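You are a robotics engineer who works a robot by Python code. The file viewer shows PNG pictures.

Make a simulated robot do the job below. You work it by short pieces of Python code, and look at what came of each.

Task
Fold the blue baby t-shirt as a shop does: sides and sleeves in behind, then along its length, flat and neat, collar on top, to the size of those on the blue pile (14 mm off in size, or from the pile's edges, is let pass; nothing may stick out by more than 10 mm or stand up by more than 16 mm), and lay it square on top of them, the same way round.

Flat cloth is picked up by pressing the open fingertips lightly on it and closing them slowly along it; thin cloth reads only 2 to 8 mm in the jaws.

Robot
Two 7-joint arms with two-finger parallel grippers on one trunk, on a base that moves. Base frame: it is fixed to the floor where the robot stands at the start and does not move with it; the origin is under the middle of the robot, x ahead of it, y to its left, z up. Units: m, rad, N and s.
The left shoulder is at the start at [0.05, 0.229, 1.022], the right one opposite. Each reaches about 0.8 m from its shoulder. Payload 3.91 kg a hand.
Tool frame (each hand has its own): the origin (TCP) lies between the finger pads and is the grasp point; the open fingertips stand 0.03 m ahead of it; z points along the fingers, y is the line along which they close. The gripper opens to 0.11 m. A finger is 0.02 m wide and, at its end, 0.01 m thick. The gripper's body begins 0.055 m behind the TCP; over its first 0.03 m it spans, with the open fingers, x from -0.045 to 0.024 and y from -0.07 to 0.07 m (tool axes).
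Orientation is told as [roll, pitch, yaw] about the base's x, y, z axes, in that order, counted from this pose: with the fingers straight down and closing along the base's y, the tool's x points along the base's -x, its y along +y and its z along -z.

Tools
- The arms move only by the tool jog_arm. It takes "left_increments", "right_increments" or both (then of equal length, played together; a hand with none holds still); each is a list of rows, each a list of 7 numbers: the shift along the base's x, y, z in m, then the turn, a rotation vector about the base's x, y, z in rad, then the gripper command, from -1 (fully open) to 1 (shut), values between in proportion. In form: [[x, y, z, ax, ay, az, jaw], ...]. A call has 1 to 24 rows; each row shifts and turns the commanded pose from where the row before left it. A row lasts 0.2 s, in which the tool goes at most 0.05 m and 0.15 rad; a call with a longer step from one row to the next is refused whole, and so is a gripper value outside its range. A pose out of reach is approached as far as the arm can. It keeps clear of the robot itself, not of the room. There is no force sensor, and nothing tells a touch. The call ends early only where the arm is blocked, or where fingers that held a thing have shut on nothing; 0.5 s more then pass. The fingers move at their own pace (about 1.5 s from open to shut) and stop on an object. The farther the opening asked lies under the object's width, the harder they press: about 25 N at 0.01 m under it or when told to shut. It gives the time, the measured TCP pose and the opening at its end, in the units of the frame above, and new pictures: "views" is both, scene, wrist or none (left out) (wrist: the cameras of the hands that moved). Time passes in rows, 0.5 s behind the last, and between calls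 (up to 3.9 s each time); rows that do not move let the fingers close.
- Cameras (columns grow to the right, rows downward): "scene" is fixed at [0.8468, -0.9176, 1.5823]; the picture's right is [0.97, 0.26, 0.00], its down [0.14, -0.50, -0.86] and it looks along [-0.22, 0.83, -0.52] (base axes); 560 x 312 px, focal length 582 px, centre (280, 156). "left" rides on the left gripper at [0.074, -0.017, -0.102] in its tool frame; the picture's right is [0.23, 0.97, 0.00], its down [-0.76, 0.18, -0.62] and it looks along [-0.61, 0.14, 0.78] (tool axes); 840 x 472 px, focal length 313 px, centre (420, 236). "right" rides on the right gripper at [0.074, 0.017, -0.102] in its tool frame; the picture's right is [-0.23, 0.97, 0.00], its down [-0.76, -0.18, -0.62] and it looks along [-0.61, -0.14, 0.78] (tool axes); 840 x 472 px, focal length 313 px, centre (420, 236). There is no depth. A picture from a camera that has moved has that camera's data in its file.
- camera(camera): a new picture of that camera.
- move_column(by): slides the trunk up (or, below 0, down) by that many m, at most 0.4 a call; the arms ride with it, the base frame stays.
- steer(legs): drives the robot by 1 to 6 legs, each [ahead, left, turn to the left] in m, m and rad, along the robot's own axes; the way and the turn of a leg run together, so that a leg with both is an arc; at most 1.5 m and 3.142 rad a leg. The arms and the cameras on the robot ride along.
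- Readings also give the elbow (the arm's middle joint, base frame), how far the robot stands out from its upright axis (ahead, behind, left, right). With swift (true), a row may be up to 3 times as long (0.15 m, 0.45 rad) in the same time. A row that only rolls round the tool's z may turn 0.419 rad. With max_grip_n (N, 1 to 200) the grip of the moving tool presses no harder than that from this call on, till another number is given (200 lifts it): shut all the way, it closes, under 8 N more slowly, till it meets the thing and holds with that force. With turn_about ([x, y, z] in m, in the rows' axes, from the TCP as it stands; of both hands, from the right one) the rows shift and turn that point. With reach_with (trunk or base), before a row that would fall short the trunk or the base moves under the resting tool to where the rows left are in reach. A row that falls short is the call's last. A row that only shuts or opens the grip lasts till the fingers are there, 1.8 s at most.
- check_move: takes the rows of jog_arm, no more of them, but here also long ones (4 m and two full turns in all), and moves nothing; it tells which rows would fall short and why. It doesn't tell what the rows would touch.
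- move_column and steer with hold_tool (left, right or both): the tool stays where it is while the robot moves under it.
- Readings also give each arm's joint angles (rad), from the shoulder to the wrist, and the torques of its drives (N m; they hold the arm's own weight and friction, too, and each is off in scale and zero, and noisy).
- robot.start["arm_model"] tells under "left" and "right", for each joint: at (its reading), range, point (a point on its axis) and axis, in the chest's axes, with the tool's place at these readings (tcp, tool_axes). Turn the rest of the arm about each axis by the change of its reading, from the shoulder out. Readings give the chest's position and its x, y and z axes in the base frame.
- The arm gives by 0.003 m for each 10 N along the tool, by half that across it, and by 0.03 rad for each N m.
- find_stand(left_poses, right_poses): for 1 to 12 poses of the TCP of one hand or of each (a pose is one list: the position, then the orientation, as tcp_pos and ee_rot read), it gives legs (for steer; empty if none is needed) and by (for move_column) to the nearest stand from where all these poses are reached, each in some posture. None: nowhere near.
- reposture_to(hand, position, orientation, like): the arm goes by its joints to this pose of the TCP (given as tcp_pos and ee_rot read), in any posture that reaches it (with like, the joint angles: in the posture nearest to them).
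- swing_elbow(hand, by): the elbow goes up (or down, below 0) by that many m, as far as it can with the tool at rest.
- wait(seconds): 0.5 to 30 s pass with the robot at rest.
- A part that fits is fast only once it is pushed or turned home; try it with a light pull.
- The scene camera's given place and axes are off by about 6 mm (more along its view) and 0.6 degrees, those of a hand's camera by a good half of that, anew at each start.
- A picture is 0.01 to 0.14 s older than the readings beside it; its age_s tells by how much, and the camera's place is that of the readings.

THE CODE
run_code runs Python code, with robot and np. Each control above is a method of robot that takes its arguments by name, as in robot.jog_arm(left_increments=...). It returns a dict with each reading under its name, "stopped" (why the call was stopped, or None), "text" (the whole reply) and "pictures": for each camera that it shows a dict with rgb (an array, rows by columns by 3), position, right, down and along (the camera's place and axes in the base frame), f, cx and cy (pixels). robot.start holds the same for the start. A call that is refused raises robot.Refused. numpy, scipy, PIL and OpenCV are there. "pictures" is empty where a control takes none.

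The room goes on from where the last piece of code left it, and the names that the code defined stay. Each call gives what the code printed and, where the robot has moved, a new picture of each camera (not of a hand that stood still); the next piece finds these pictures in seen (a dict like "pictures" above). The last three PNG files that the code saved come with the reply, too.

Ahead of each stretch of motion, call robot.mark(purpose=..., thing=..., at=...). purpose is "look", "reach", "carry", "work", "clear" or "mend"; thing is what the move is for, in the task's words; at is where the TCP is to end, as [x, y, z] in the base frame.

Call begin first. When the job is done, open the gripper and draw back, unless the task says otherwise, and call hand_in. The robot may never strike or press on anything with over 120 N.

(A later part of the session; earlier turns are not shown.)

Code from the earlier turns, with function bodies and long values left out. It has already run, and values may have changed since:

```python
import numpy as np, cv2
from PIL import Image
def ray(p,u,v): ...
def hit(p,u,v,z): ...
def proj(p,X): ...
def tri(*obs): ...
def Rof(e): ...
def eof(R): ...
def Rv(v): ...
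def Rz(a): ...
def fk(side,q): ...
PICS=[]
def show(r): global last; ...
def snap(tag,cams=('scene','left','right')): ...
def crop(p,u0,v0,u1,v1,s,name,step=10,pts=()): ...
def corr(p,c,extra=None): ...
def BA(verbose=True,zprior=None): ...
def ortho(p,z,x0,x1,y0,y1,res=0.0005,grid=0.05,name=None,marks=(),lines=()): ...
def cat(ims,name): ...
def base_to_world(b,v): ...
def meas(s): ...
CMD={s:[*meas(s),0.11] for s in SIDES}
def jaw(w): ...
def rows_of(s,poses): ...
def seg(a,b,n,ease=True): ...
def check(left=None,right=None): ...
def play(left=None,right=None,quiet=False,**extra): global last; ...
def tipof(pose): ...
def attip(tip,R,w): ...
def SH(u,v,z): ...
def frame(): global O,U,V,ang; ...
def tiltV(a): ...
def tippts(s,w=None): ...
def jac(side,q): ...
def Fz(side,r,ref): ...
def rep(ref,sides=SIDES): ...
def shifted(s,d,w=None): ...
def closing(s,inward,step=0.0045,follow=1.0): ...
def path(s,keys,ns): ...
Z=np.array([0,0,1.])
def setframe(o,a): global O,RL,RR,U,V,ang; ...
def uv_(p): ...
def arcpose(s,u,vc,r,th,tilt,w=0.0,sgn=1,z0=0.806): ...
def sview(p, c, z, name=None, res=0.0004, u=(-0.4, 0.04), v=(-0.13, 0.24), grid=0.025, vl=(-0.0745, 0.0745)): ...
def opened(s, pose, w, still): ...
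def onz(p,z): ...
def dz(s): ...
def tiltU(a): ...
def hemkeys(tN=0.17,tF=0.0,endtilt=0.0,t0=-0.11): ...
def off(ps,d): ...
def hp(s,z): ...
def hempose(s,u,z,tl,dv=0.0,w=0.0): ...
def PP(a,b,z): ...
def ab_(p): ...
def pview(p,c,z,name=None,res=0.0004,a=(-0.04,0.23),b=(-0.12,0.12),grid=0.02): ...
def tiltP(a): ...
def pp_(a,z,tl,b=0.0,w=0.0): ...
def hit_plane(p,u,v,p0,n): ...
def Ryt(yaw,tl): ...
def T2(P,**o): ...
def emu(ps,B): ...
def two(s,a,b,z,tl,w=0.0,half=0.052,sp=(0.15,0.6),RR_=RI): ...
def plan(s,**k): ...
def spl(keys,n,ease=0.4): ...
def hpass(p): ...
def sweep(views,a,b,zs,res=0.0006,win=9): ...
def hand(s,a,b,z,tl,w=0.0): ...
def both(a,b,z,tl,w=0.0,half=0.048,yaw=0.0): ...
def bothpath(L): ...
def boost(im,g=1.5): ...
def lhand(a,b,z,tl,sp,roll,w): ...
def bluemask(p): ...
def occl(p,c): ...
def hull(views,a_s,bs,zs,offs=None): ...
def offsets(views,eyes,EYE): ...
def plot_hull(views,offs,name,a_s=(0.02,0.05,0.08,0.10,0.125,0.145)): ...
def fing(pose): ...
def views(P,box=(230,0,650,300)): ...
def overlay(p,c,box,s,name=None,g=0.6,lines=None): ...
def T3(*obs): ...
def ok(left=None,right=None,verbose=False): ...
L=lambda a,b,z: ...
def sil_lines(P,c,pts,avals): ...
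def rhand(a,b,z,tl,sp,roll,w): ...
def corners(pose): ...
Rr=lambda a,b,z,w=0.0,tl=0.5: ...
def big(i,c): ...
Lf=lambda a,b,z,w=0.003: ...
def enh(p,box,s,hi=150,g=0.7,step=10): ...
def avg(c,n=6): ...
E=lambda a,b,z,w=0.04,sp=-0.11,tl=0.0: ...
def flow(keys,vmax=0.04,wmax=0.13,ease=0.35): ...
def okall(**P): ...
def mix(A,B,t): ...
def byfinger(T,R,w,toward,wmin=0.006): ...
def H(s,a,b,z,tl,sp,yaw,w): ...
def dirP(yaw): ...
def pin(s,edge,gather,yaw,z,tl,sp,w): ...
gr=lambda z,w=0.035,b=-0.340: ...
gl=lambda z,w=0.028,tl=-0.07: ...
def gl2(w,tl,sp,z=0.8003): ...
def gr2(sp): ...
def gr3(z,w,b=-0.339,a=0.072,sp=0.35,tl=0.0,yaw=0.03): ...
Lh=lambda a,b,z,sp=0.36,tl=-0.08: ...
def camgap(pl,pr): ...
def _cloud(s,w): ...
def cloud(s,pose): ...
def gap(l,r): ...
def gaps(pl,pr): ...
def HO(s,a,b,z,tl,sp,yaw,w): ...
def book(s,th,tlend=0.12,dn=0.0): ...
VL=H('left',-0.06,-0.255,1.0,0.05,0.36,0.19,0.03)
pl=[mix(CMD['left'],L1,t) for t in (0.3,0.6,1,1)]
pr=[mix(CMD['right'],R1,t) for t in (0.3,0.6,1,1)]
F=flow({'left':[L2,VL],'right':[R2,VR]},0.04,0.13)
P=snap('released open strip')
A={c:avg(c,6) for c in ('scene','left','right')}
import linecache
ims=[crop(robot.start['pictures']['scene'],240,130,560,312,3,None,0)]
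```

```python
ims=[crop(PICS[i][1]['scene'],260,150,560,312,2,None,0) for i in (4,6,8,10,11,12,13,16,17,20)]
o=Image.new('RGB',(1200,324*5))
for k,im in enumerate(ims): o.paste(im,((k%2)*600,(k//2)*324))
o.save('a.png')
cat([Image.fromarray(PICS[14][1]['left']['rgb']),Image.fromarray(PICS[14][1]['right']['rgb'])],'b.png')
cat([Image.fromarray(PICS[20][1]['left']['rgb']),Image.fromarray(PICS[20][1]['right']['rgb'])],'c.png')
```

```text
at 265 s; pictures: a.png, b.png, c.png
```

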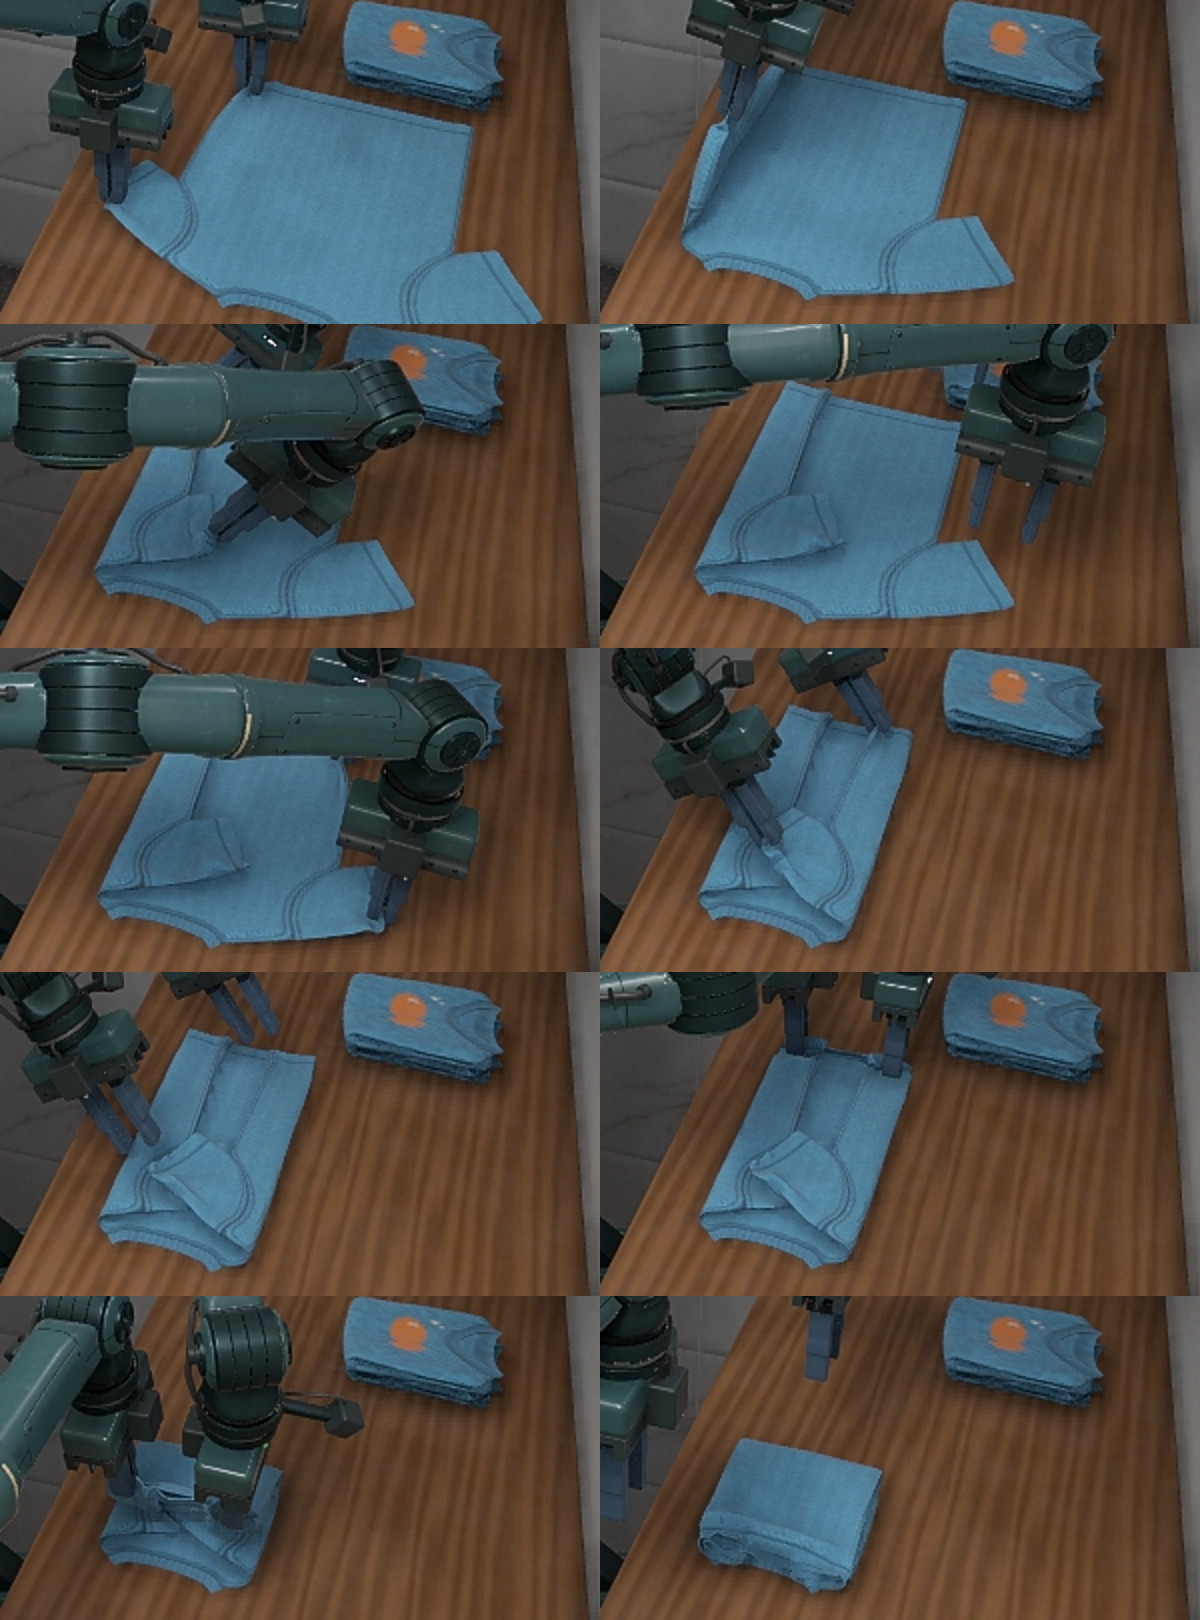

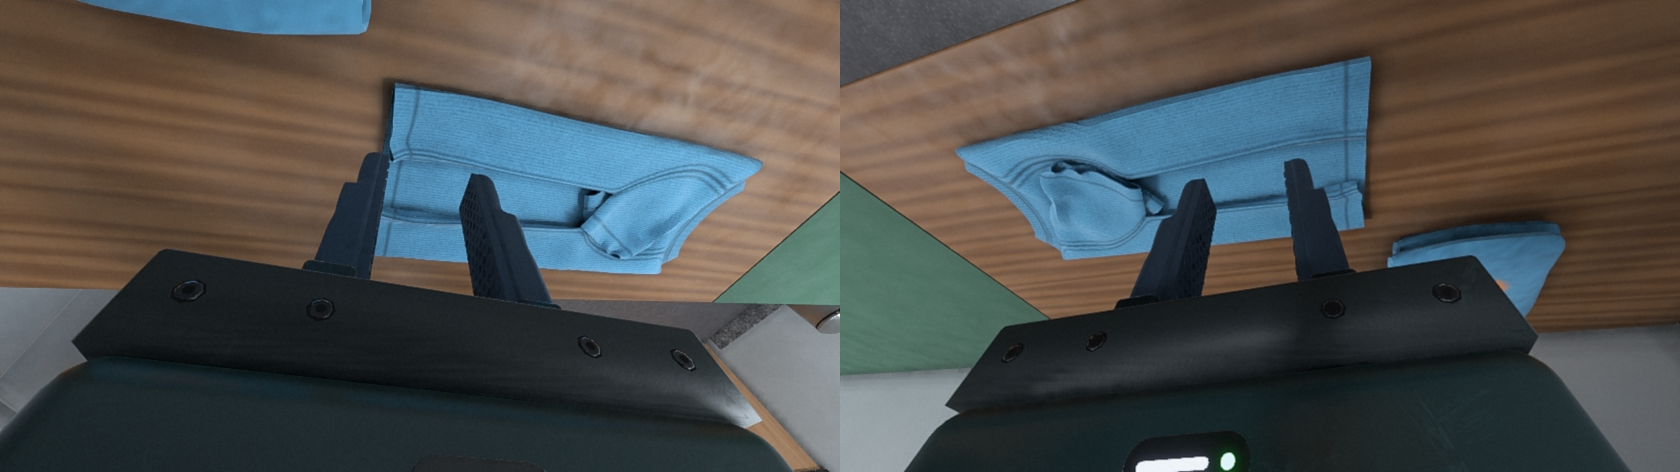

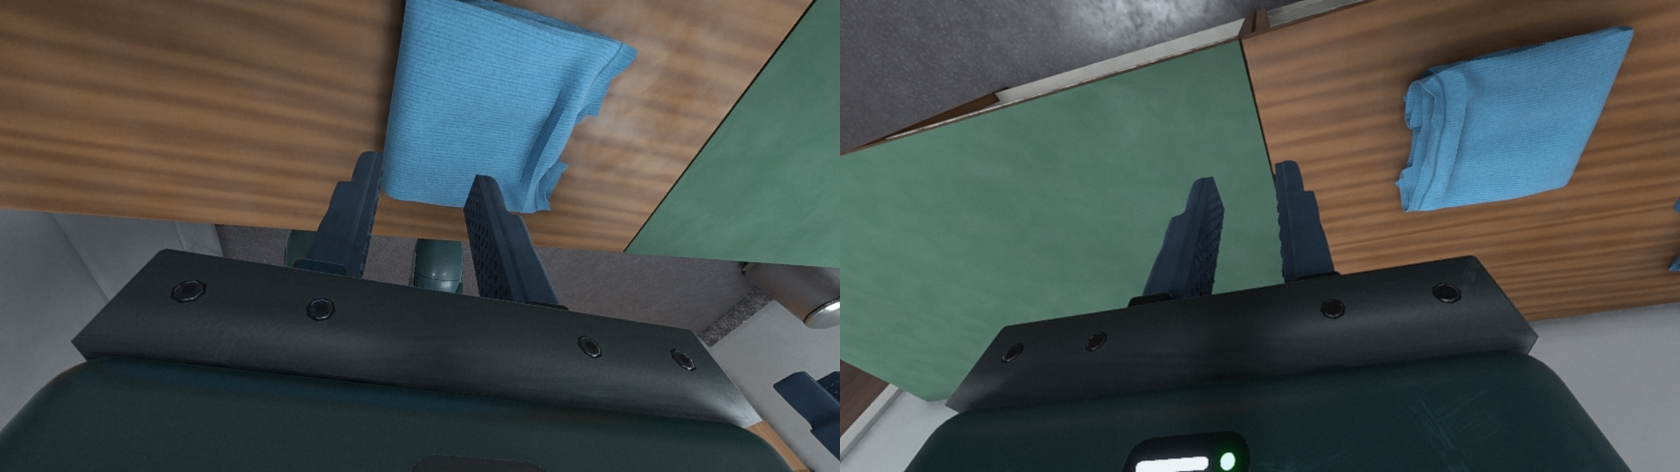

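```python
cat([crop(A['left'],280,0,380,90,7,None,10),crop(A['left'],265,150,365,240,7,None,10)],'a.png')
cat([crop(A['right'],90,35,190,125,7,None,10),crop(A['right'],105,160,205,250,7,None,10)],'b.png')
cat([crop(A['scene'],420,245,480,290,11,None,10),crop(A['scene'],410,200,470,245,11,None,10)],'c.png')
```

```text
at 265 s; pictures: a.png, b.png, c.png
```

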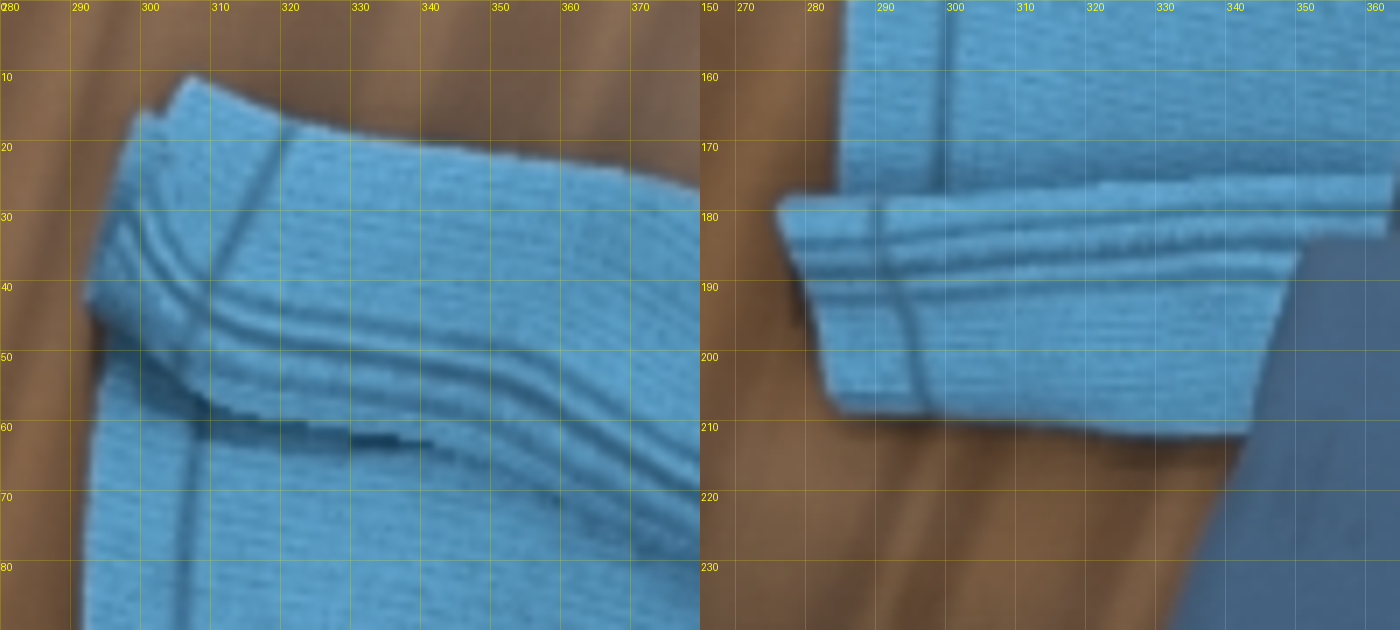

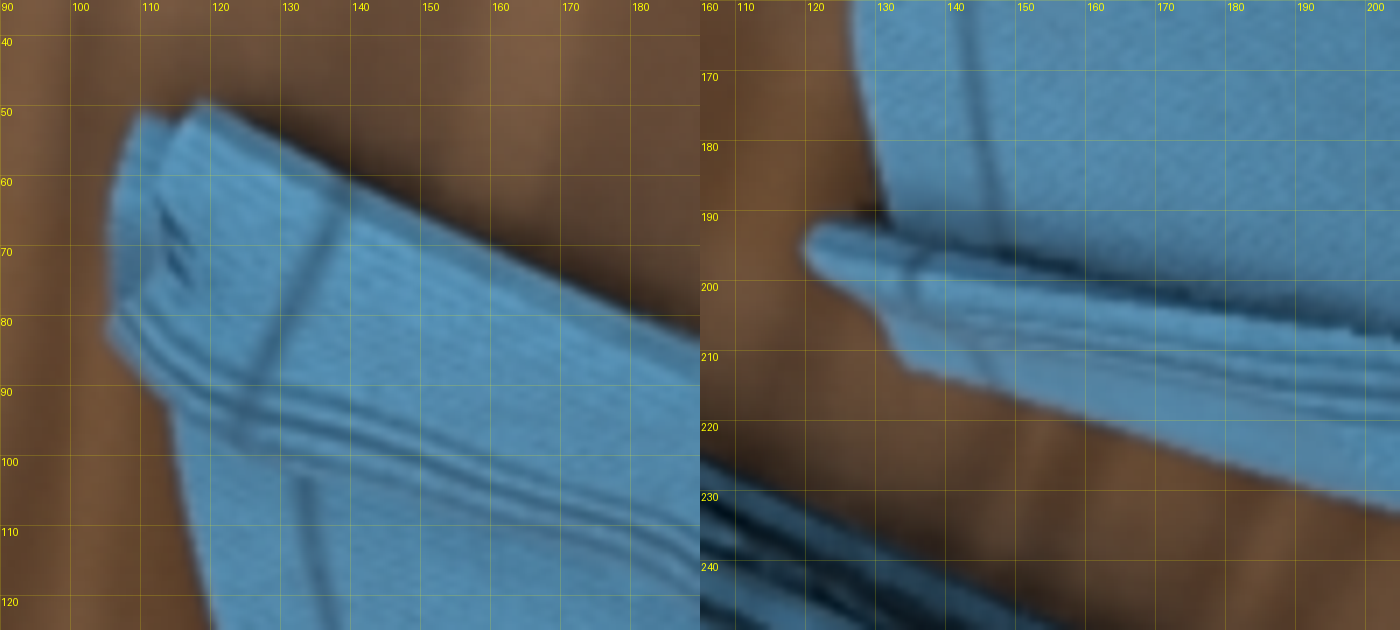

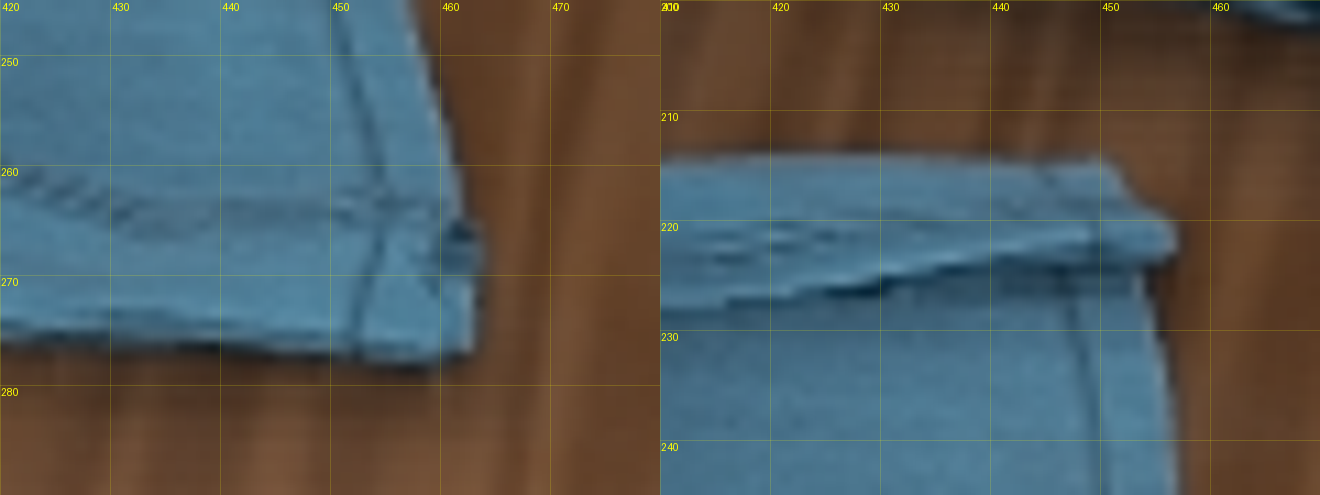

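```python
print('L flap corner',T2(A,left=(276,179.5),right=(120,194),scene=(456.5,221.5)))
print('L hem fold corner',T2(A,left=(283,208),right=(134.5,212.5),scene=(451,214.7)))
print('L flap stitch/edge',T2(A,left=(290,178),right=(136,194.5),scene=(449.5,223)))
print('R hem fold corner',T2(A,left=(307,11),right=(119,49.5),scene=(462.8,276.5)))
print('R flap inner corner',T2(A,left=(292,43),right=(105,83),scene=(463.5,266.5)))
print('R flap stitch x seam',T2(A,left=(309,44),right=(124,93),scene=(455,264.5)))
print('R sleeve cuff outer',T2(A,left=(452,29),right=(304,120),scene=(386.5,278.5)))
print('R sleeve cuff stitch outer',T2(A,left=(467,28),right=(321,124),scene=(379,280)))
print('R sleeve cuff inner',T2(A,left=(434,110),right=(277,190),scene=(388,247)))
print('L sleeve cuff corner',T2(A,left=(437.5,148),right=(283,218)))
print('collar tip R',T2(A,left=(623,103.5),scene=(292,253)))
print('collar tip L',T2(A,left=(598,184),right=(433,269.5),scene=(290.5,232)))
print('L shoulder fold',T2(A,left=(580,202.5),right=(411,280),scene=(300,222)))
print('R armhole top',T2(A,left=(558,64),right=(413,186),scene=(328,268.5)))
print('hem base mid', ab_(hit(corr(A['left'],'left'),288,110,0.803)), ab_(hit(corr(A['scene'],'scene'),457,245,0.803)))
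# flat shirt measures from the start picture
S=corr(robot.start['pictures']['scene'],'scene')
def h0(u,v): return ab_(hit(S,240+u/3,130+v/3,0.802))[:2]
pts=dict(hemN=(415,173),hemF=(776,251),pitN=(335,331),pitF=(749,443),cuffN_under=(289,301),cuffN_top=(191,354),shN=(310,449),colN=(402,524),cuffF_under=(814,438))
Q={k:h0(*v) for k,v in pts.items()}
for k,v in Q.items(): print(k,v.round(4))
ux=(Q['hemF']-Q['hemN']);Wd=np.linalg.norm(ux);ux/=Wd;uy=np.array([ux[1],-ux[0]]);O=(Q['hemF']+Q['hemN'])/2
print('width',Wd)
for k,v in Q.items(): print(k,np.round([(v-O)@ux,(v-O)@uy],4))
```

```text
L flap corner (array([ 0.0715, -0.1785,  0.8163]), array([0.0037, 0.0038, 0.0006]))
L hem fold corner (array([ 0.0588, -0.1495,  0.8107]), array([0.004 , 0.0041, 0.0013]))
L flap stitch/edge (array([ 0.059 , -0.1851,  0.8136]), array([0.0034, 0.0043, 0.0009]))
R hem fold corner (array([ 0.0907, -0.3374,  0.8082]), array([0.0062, 0.002 , 0.0044]))
R flap inner corner (array([ 0.0932, -0.3069,  0.8114]), array([0.0044, 0.0045, 0.0023]))
R flap stitch x seam (array([ 0.0772, -0.3121,  0.8159]), array([0.0049, 0.0047, 0.002 ]))
R sleeve cuff outer (array([-0.041 , -0.3788,  0.8033]), array([0.0042, 0.0038, 0.0008]))
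R sleeve cuff stitch outer (array([-0.0538, -0.3854,  0.8022]), array([0.0044, 0.004 , 0.0012]))
R sleeve cuff inner (array([-0.0526, -0.3044,  0.8177]), array([0.0052, 0.0041, 0.002 ]))
L sleeve cuff corner (array([-0.0715, -0.2727,  0.8203]), array([0.0037, 0.0037]))
collar tip R (array([-0.227 , -0.383 ,  0.8186]), array([0.0015, 0.0015]))
collar tip L (array([-0.253 , -0.3056,  0.804 ]), array([0.0046, 0.0043, 0.0009]))
L shoulder fold (array([-0.2397, -0.2796,  0.8141]), array([0.0044, 0.0046, 0.0011]))
R armhole top (array([-0.1508, -0.3911,  0.8069]), array([0.0033, 0.0033, 0.0005]))
hem base mid [ 0.0792 -0.2477  0.803 ] [ 0.0787 -0.2394  0.803 ]
hemN [-0.1082 -0.088 ]
hemF [ 0.1574 -0.1035]
pitN [-0.1266 -0.2908]
pitF [ 0.1437 -0.3151]
cuffN_under [-0.1639 -0.2694]
cuffN_top [-0.2131 -0.3442]
shN [-0.1171 -0.4069]
colN [-0.0508 -0.4512]
cuffF_under [ 0.1825 -0.2975]
width 0.26611969506300476
hemN [-0.1331  0.    ]
hemF [ 0.1331 -0.    ]
pitN [-0.1396  0.2036]
pitF [0.1317 0.212 ]
cuffN_under [-0.1781  0.1844]
cuffN_top [-0.2228  0.2619]
shN [-0.1233  0.3189]
colN [-0.0545  0.3593]
cuffF_under [0.1694 0.1923]
at 265 s; pictures: none, as the robot has not moved
```

```python
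cat([pview(A['right'],'right',0.804,None,0.0003,(-0.16,0.02),(-0.43,-0.27),0.01),pview(A['left'],'left',0.804,None,0.0003,(-0.16,0.02),(-0.43,-0.27),0.01),pview(A['scene'],'scene',0.804,None,0.0003,(-0.16,0.02),(-0.43,-0.27),0.01)],'a.png')
for c,uv in (('right',(304,120)),('left',(452,29)),('scene',(386.5,278.5))):
    print(c,ab_(hit(corr(A[c],c),*uv,0.804)))
```

```text
right [-0.0372 -0.3786  0.804 ]
left [-0.0452 -0.3786  0.804 ]
scene [-0.0404 -0.3805  0.804 ]
at 265 s; pictures: a.png
```

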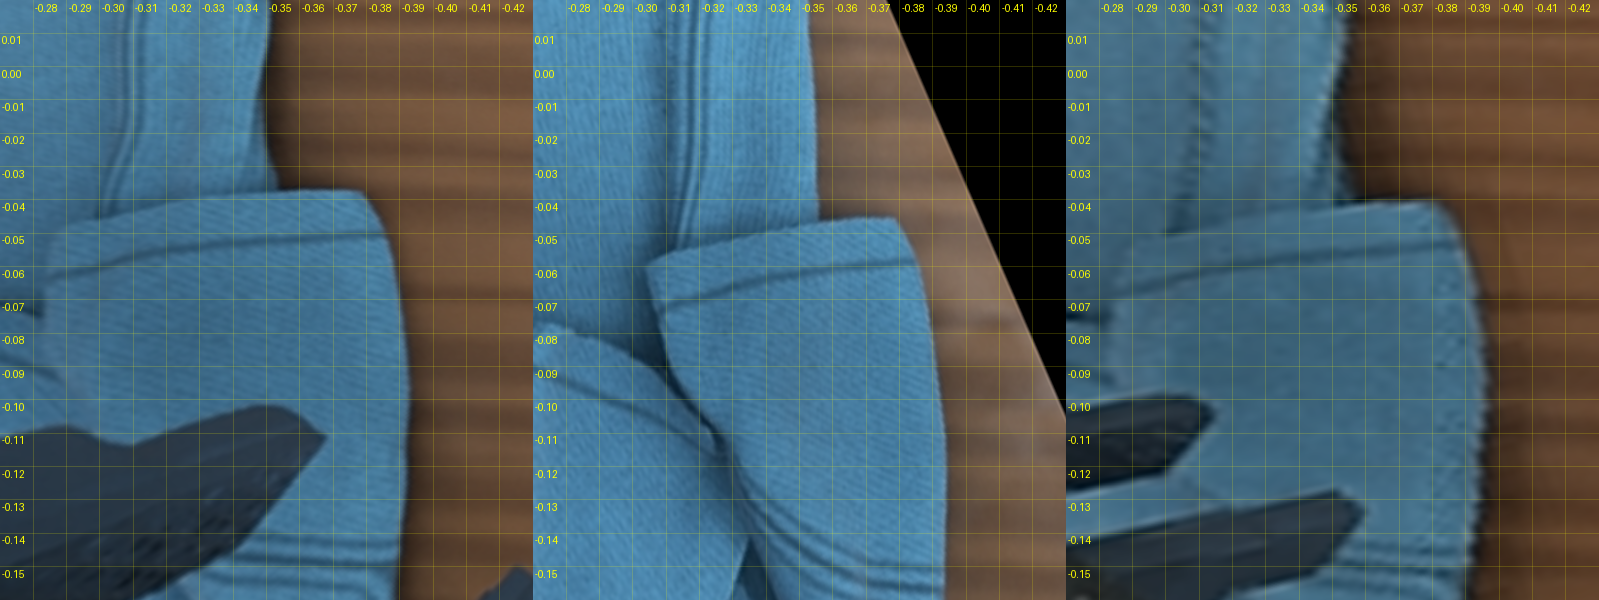

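```python
yR=np.radians(-20)
def gR(z,w=0.036): return pin('right',(-0.038,-0.377),0.024,yR,z,-0.05,0.04,w)
mid=H('right',-0.06,-0.40,0.87,0.0,0.1,yR-0.35,0.036)
F=flow({'right':[mid,gR(0.822)]},0.04,0.14)
dn=seg(gR(0.822),gR(0.8015),4)
pr=F['right']+dn
print(len(pr),fing(gR(0.8015)))
print(gaps([CMD['left']]*len(pr),pr))
OUT=H('right',-0.12,-0.485,0.812,-0.05,0.04,yR-np.radians(57),0.0)
print(okall(right=pr+seg(gR(0.8),OUT,6)))
```

```text
20 [array([-0.0653, -0.3671,  0.8015]), array([-0.0221, -0.3828,  0.7992])]
[0.127 0.125 0.123 0.122 0.119 0.113 0.104 0.095 0.087 0.082 0.078 0.076 0.071 0.061 0.053 0.05  0.052 0.054 0.058 0.06 ]
True
at 265 s; pictures: scene
```

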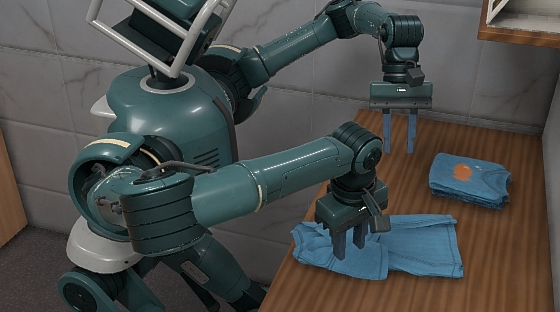

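```python
robot.mark(purpose='mend',thing='right sleeve of the blue baby t-shirt (pinch it to lay the shirt flat again)',at=[float(x) for x in gR(0.80)[0]])
play(right=pr)
ref=last; rep(ref,('right',))
P=snap('on right cuff')
crop(P['right'],300,60,540,290,4,'a.png',0)
```

```text
t 269.0 stopped None base [0.357, -0.0106, -0.061] chest [0.357, -0.01, 1.0223] out [0.54, 0.3, 0.46, 0.38]
left [0.8149, 0.0443, 1.0294] [-0.054, 0.361, 1.684] w 0.0304 elb [0.658, 0.37, 1.15]
   q [2.089, 0.637, -1.662, 1.702, -1.07, 1.372, -0.307] tau [12.13, -0.81, 5.08, -3.18, -0.01, -0.21, 0.12]
right [0.8291, -0.087, 0.832] [-0.053, 0.044, -1.97] w 0.0371 elb [0.6792, -0.349, 1.081]
   q [1.789, 0.354, -1.871, 1.546, -1.297, 1.319, -0.108] tau [8.34, -0.5, 6.9, -1.36, 0.0, -0.2, 0.04]
right meas-cmd [0.0004 0.001  0.0017] [0.005 0.001 0.01 ]
right tip z cmd 0.8004 meas 0.8021 d [0.0004 0.001  0.0017] Fz -0.0 [8.34, -0.5, 6.9, -1.36, 0.0, -0.2, 0.04] w 0.0371
at 269 s; pictures: scene, right, a.png
```

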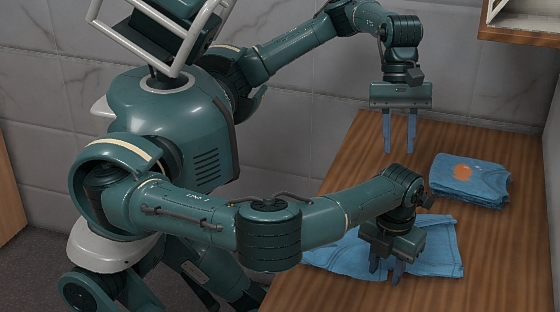

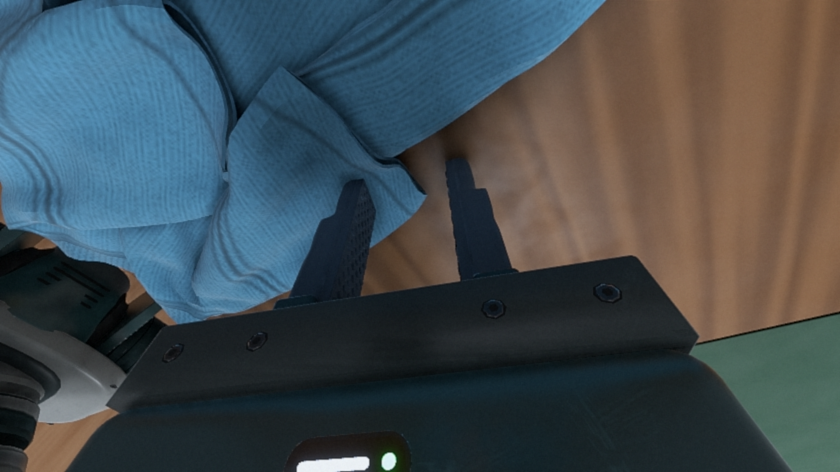

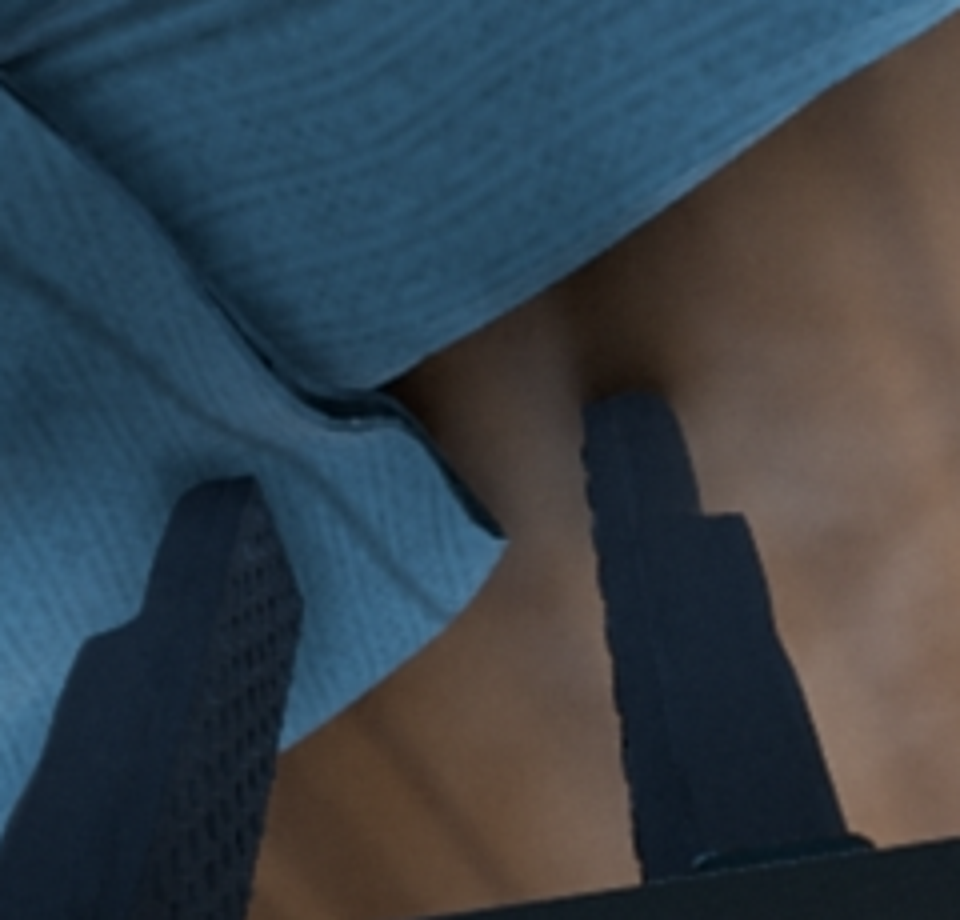

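```python
play(right=[shifted('right',-Z*0.002)],quiet=True); rep(ref,('right',))
if dz('right')>0.0025:
    play(right=closing('right',-dirP(yR)),quiet=True); rep(ref,('right',))
    P=snap('pinch right cuff')
    crop(P['right'],300,60,540,290,4,'a.png',0)
```

```text
right tip z cmd 0.7984 meas 0.8020 d [0.0004 0.001  0.0036] Fz 3.0 [7.6, -1.47, 5.62, -1.45, -0.12, -0.27, 0.03] w 0.0371
right tip z cmd 0.7984 meas 0.8023 d [0.0011 0.001  0.0039] Fz 5.9 [6.88, -1.72, 4.63, 0.09, 0.32, 0.06, 0.04] w 0.0042
at 276 s; pictures: scene, right, a.png
```

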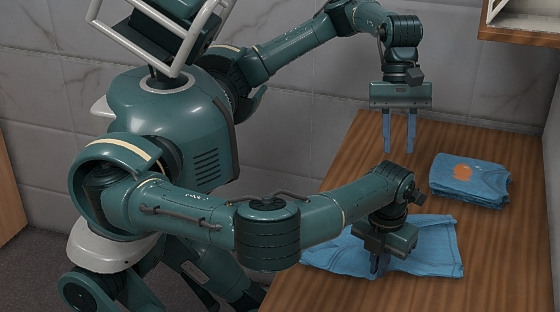

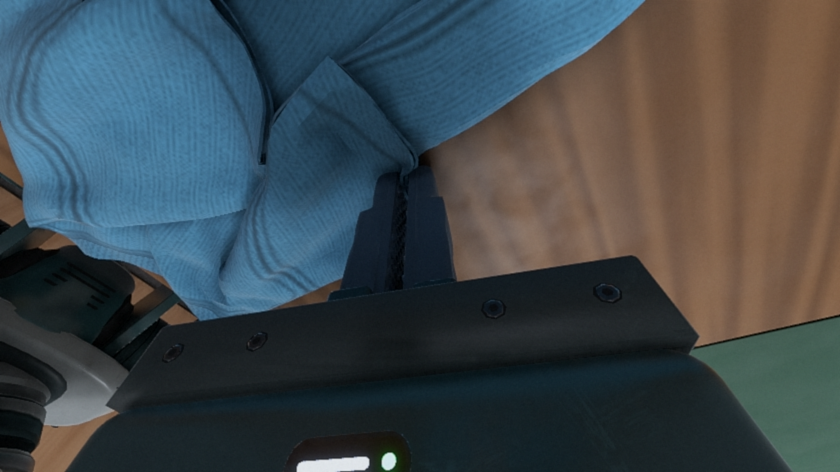

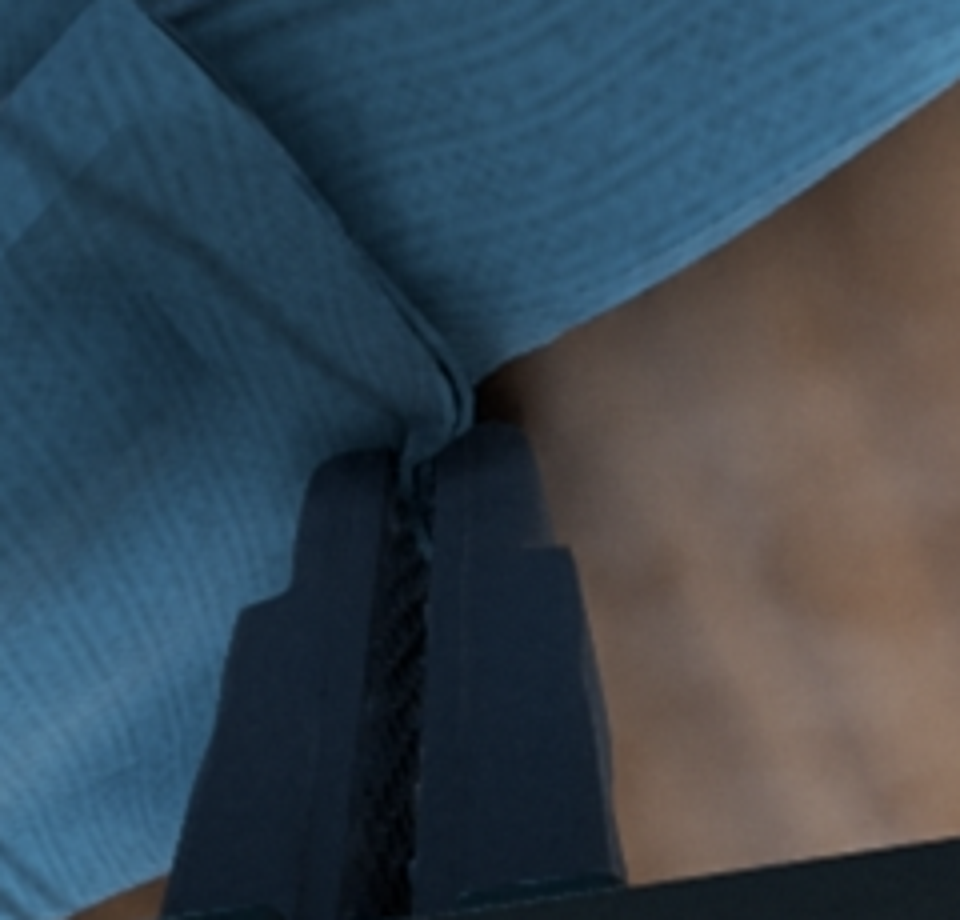

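```python
print(ab_(tipof(CMD['right'])))
K1=H('right',-0.060,-0.378,0.818,-0.05,0.04,yR-0.05,0.0)
K2=H('right',-0.080,-0.440,0.828,-0.05,0.04,yR-np.radians(30),0.0)
K3=H('right',-0.128,-0.495,0.810,-0.05,0.04,yR-np.radians(57),0.0)
HL=H('left',-0.10,-0.265,0.90,0.0,0.15,np.radians(-35),0.036)
F=flow({'right':[K1,K2,K3],'left':[mix(CMD['left'],HL,0.05),mix(CMD['left'],HL,0.4),HL]},0.018,0.09)
g=gaps(F['left'],F['right']);print(len(g),g)
if g.min()>0.03 and okall(**F):
    robot.mark(purpose='mend',thing='right sleeve of the blue baby t-shirt (draw it out flat)',at=[float(x) for x in K3[0]])
    play(**F)
    P=snap('right sleeve out')
    cat([pview(P['left'],'left',0.81,None,0.0004,(-0.28,0.12),(-0.45,-0.15)),pview(P['scene'],'scene',0.806,None,0.0004,(-0.28,0.12),(-0.55,-0.13))],'a.png')
```

```text
[-0.0582 -0.3696  0.7984]
12 [0.049 0.05  0.055 0.064 0.075 0.084 0.092 0.097 0.103 0.108 0.113 0.117]
t 279.1 stopped None base [0.3571, -0.0106, -0.061] chest [0.3573, -0.01, 1.0223] out [0.49, 0.3, 0.42, 0.51]
left [0.78, 0.0294, 0.9312] [-0.003, 0.15, 0.897] w 0.0367 elb [0.6942, 0.3342, 1.111]
   q [1.899, 0.513, -1.674, 1.751, -1.159, 1.492, -0.963] tau [13.13, -0.28, 5.23, -2.61, 0.02, 0.14, 0.13]
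right [0.7354, -0.2025, 0.8396] [-0.056, 0.047, -2.967] w 0.0024 elb [0.5879, -0.47, 1.1029]
   q [1.983, 0.827, -2.026, 2.108, -1.41, 1.237, 0.962] tau [7.99, -2.96, 8.07, -1.94, 0.05, 0.14, 0.06]
left meas-cmd [-0.0007 -0.0008  0.0015] [-0.002 -0.002 -0.005]
right meas-cmd [-0.0004  0.0005 -0.0003] [ 0.007 -0.006  0.008]
at 279 s; pictures: scene, right, left, a.png
```

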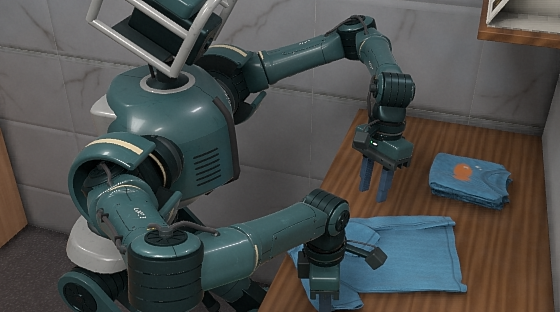

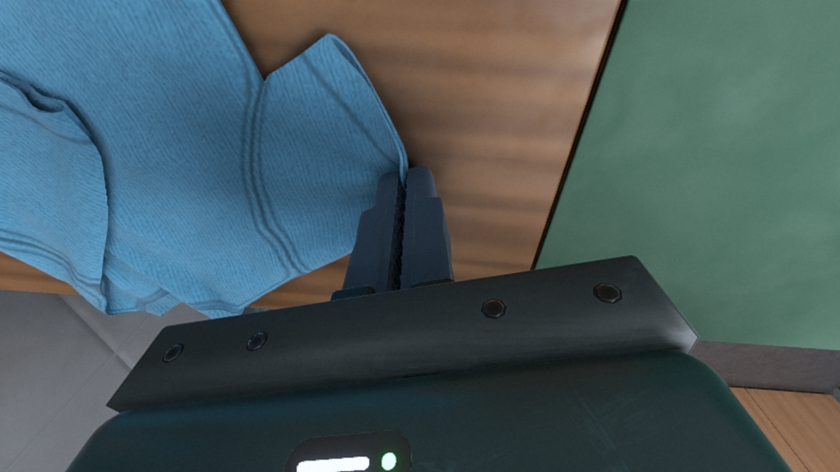

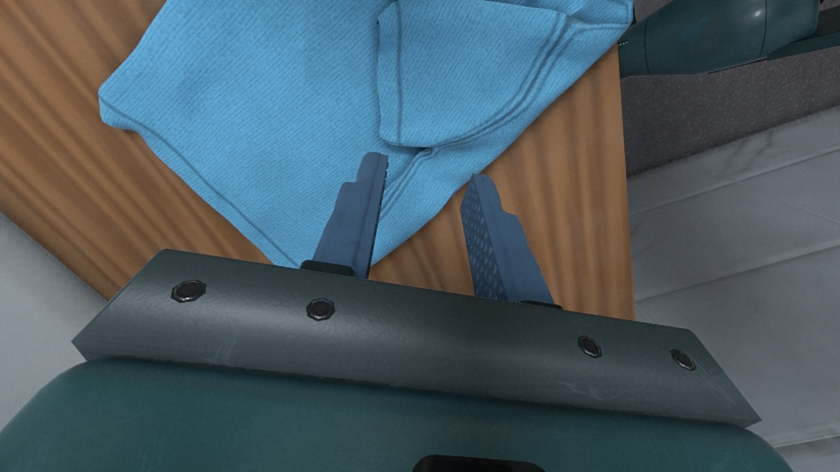

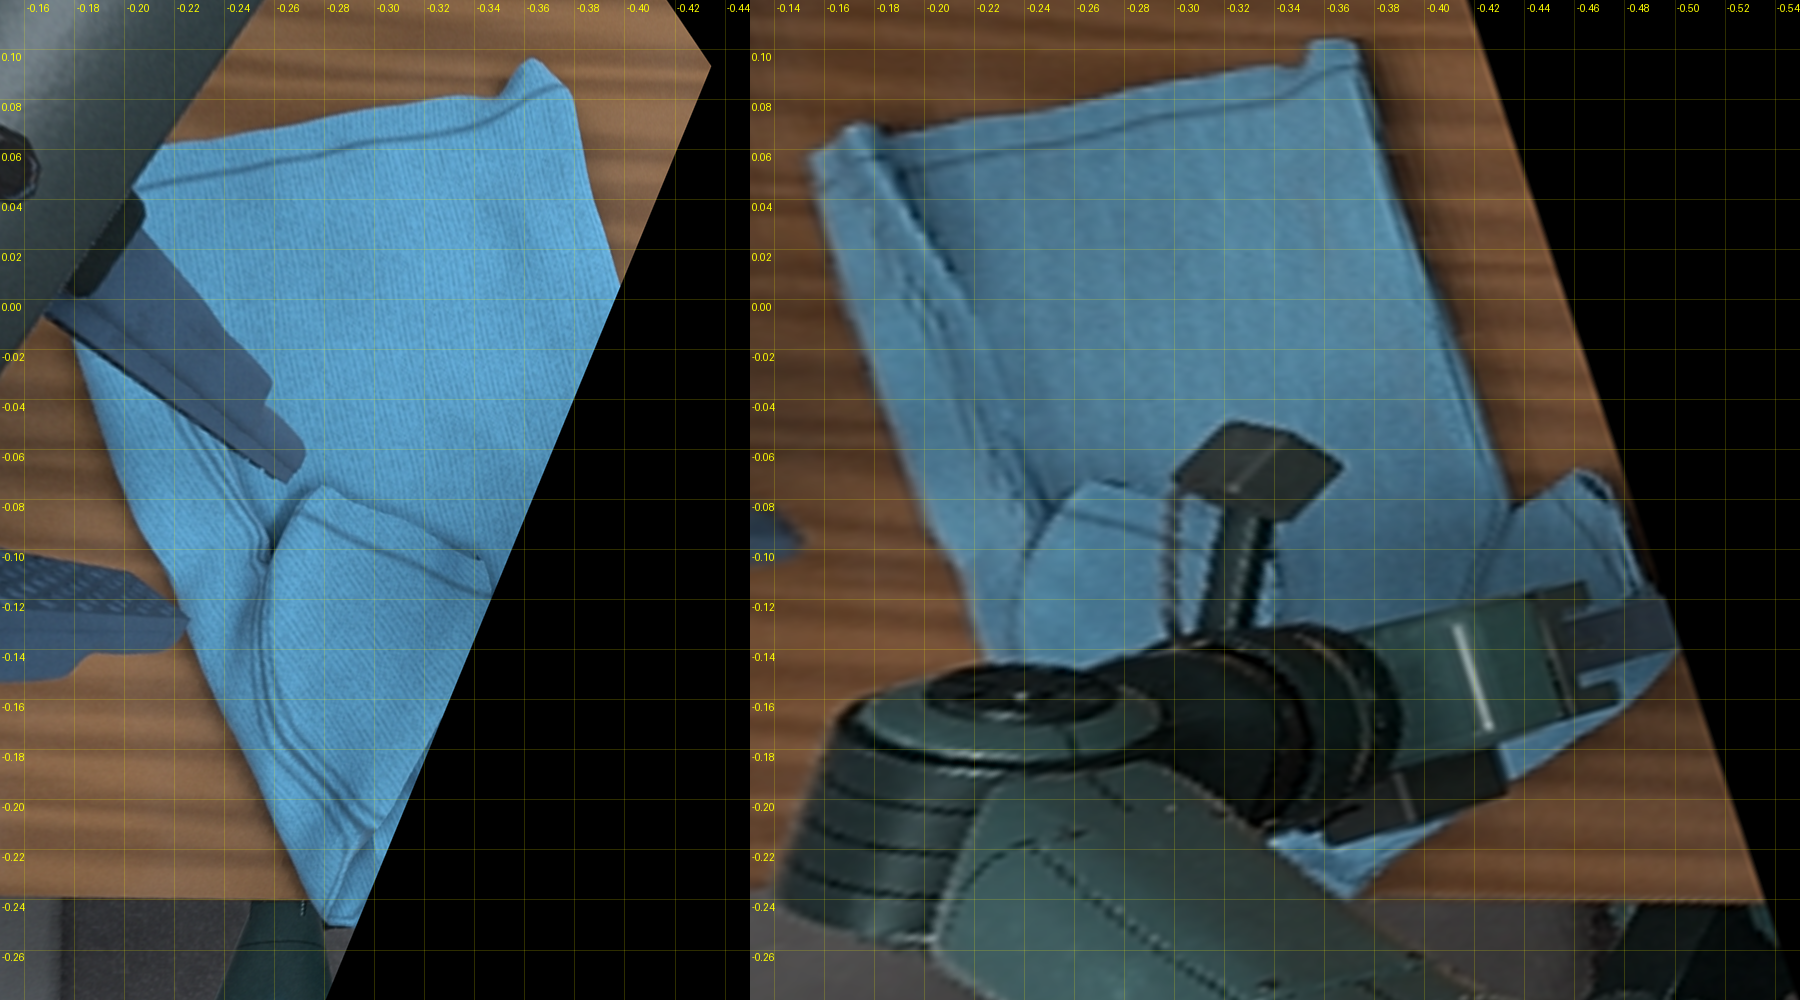

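```python
A={c:avg(c,5) for c in ('scene','left','right')}; PICS.append(('right out avg',A))
cat([crop(A['left'],350,0,470,170,6,None,10),crop(A['right'],0,50,130,220,6,None,10)],'a.png')
cat([crop(A['left'],80,60,180,160,7,None,10),crop(A['scene'],430,260,490,310,12,None,10)],'b.png')
```

```text
at 279 s; pictures: a.png, b.png
```

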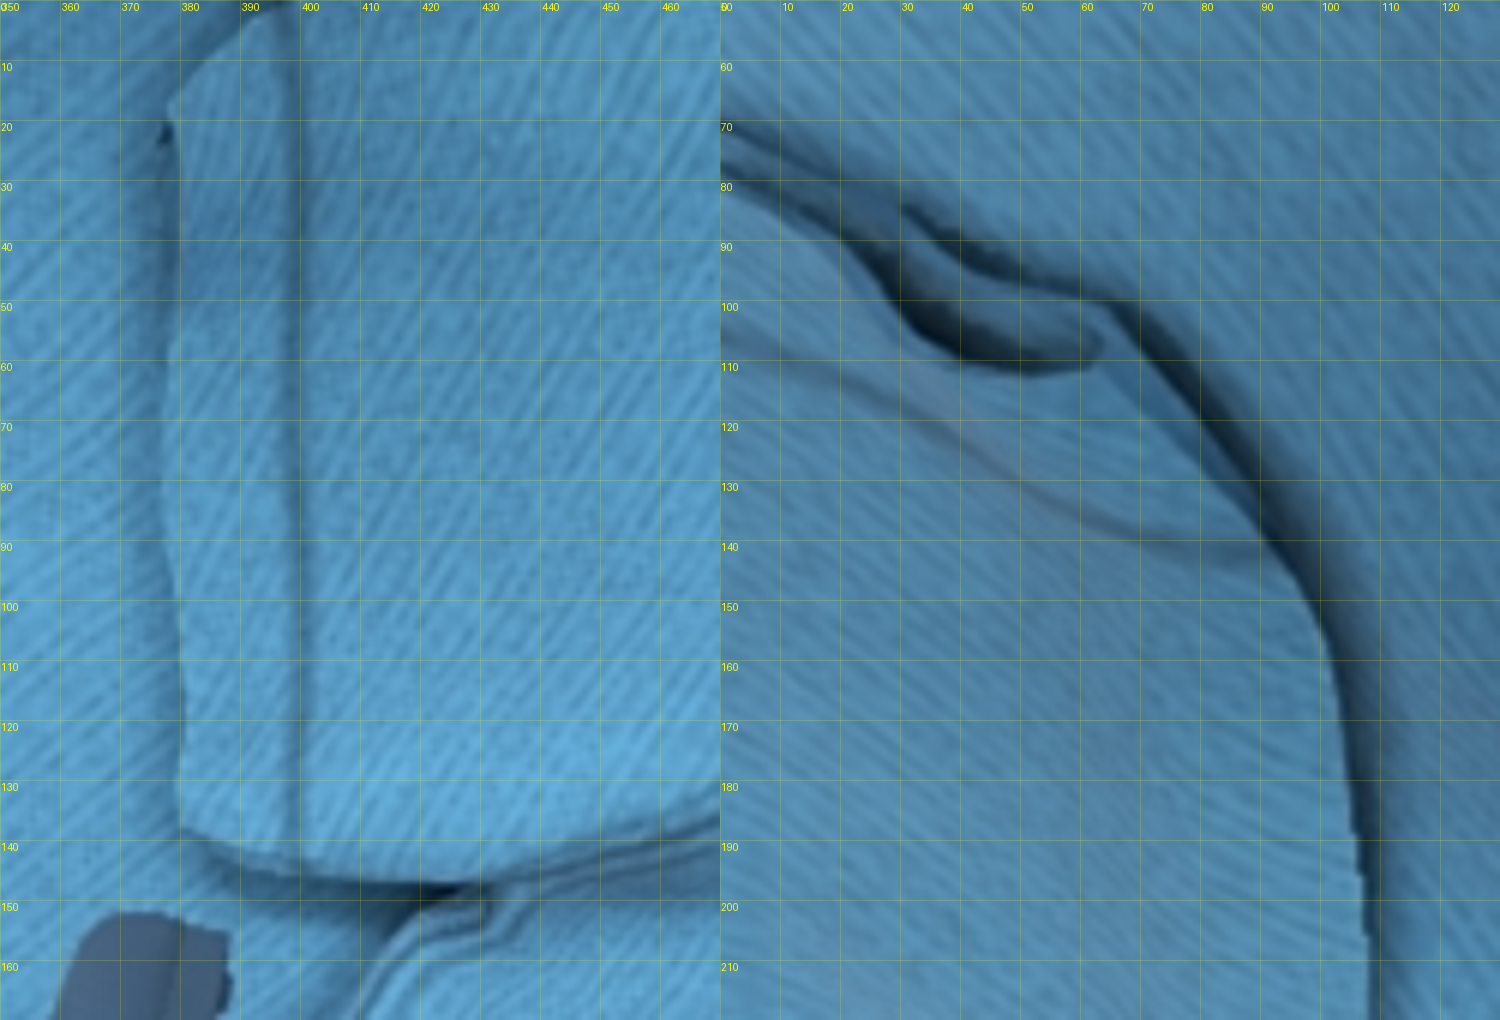

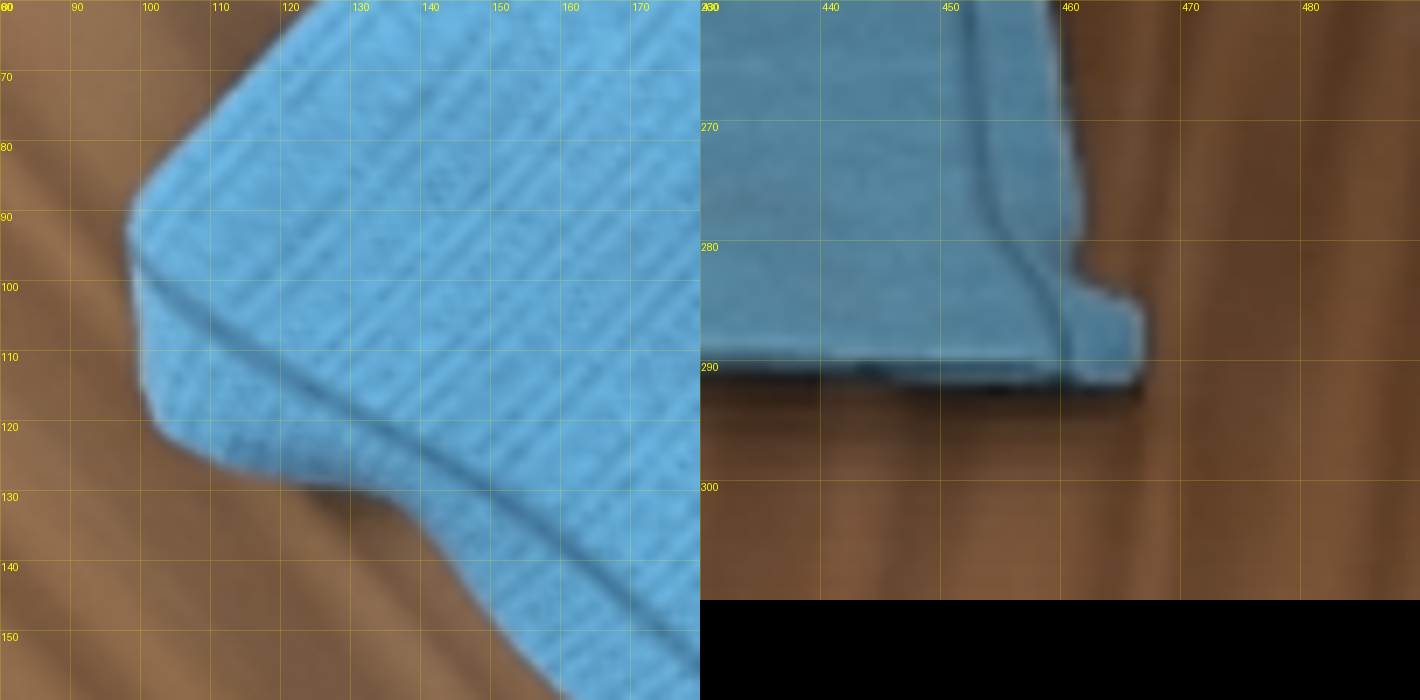

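```python
print('cuff end',T2(A,left=(378,18),right=(63,108)))
print('stitch top',T2(A,left=(396,1),right=(91,142)))
print('cuff under corner (2 left views)',T3((A,'left',380,138),(PICS[78][1],'left',437.5,148)))
for z in (0.804,0.808,0.812,0.816):
    print(z,[ab_(hit(corr(A['left'],'left'),u,v,z))[:2].round(4) for u,v in ((378,18),(378,50),(377,80),(380,138))])
crop(A['scene'],340,215,420,285,12,'a.png',10)
```

```text
cuff end (array([-0.1008, -0.342 ,  0.8124]), array([0.004, 0.004]))
stitch top (array([-0.115 , -0.3453,  0.8128]), array([0.0032, 0.0032]))
cuff under corner (2 left views) (array([-0.0748, -0.2752,  0.8064]), array([0.0031, 0.0031]))
0.804 [array([-0.1042, -0.3438]), array([-0.0965, -0.3284]), array([-0.0881, -0.3129]), array([-0.0728, -0.2774])]
0.808 [array([-0.1044, -0.3434]), array([-0.0968, -0.3283]), array([-0.0885, -0.313 ]), array([-0.0735, -0.2781])]
0.812 [array([-0.1046, -0.343 ]), array([-0.0972, -0.3281]), array([-0.089 , -0.3132]), array([-0.0742, -0.2788])]
0.816 [array([-0.1048, -0.3426]), array([-0.0975, -0.328 ]), array([-0.0894, -0.3133]), array([-0.0749, -0.2795])]
at 279 s; pictures: a.png
```

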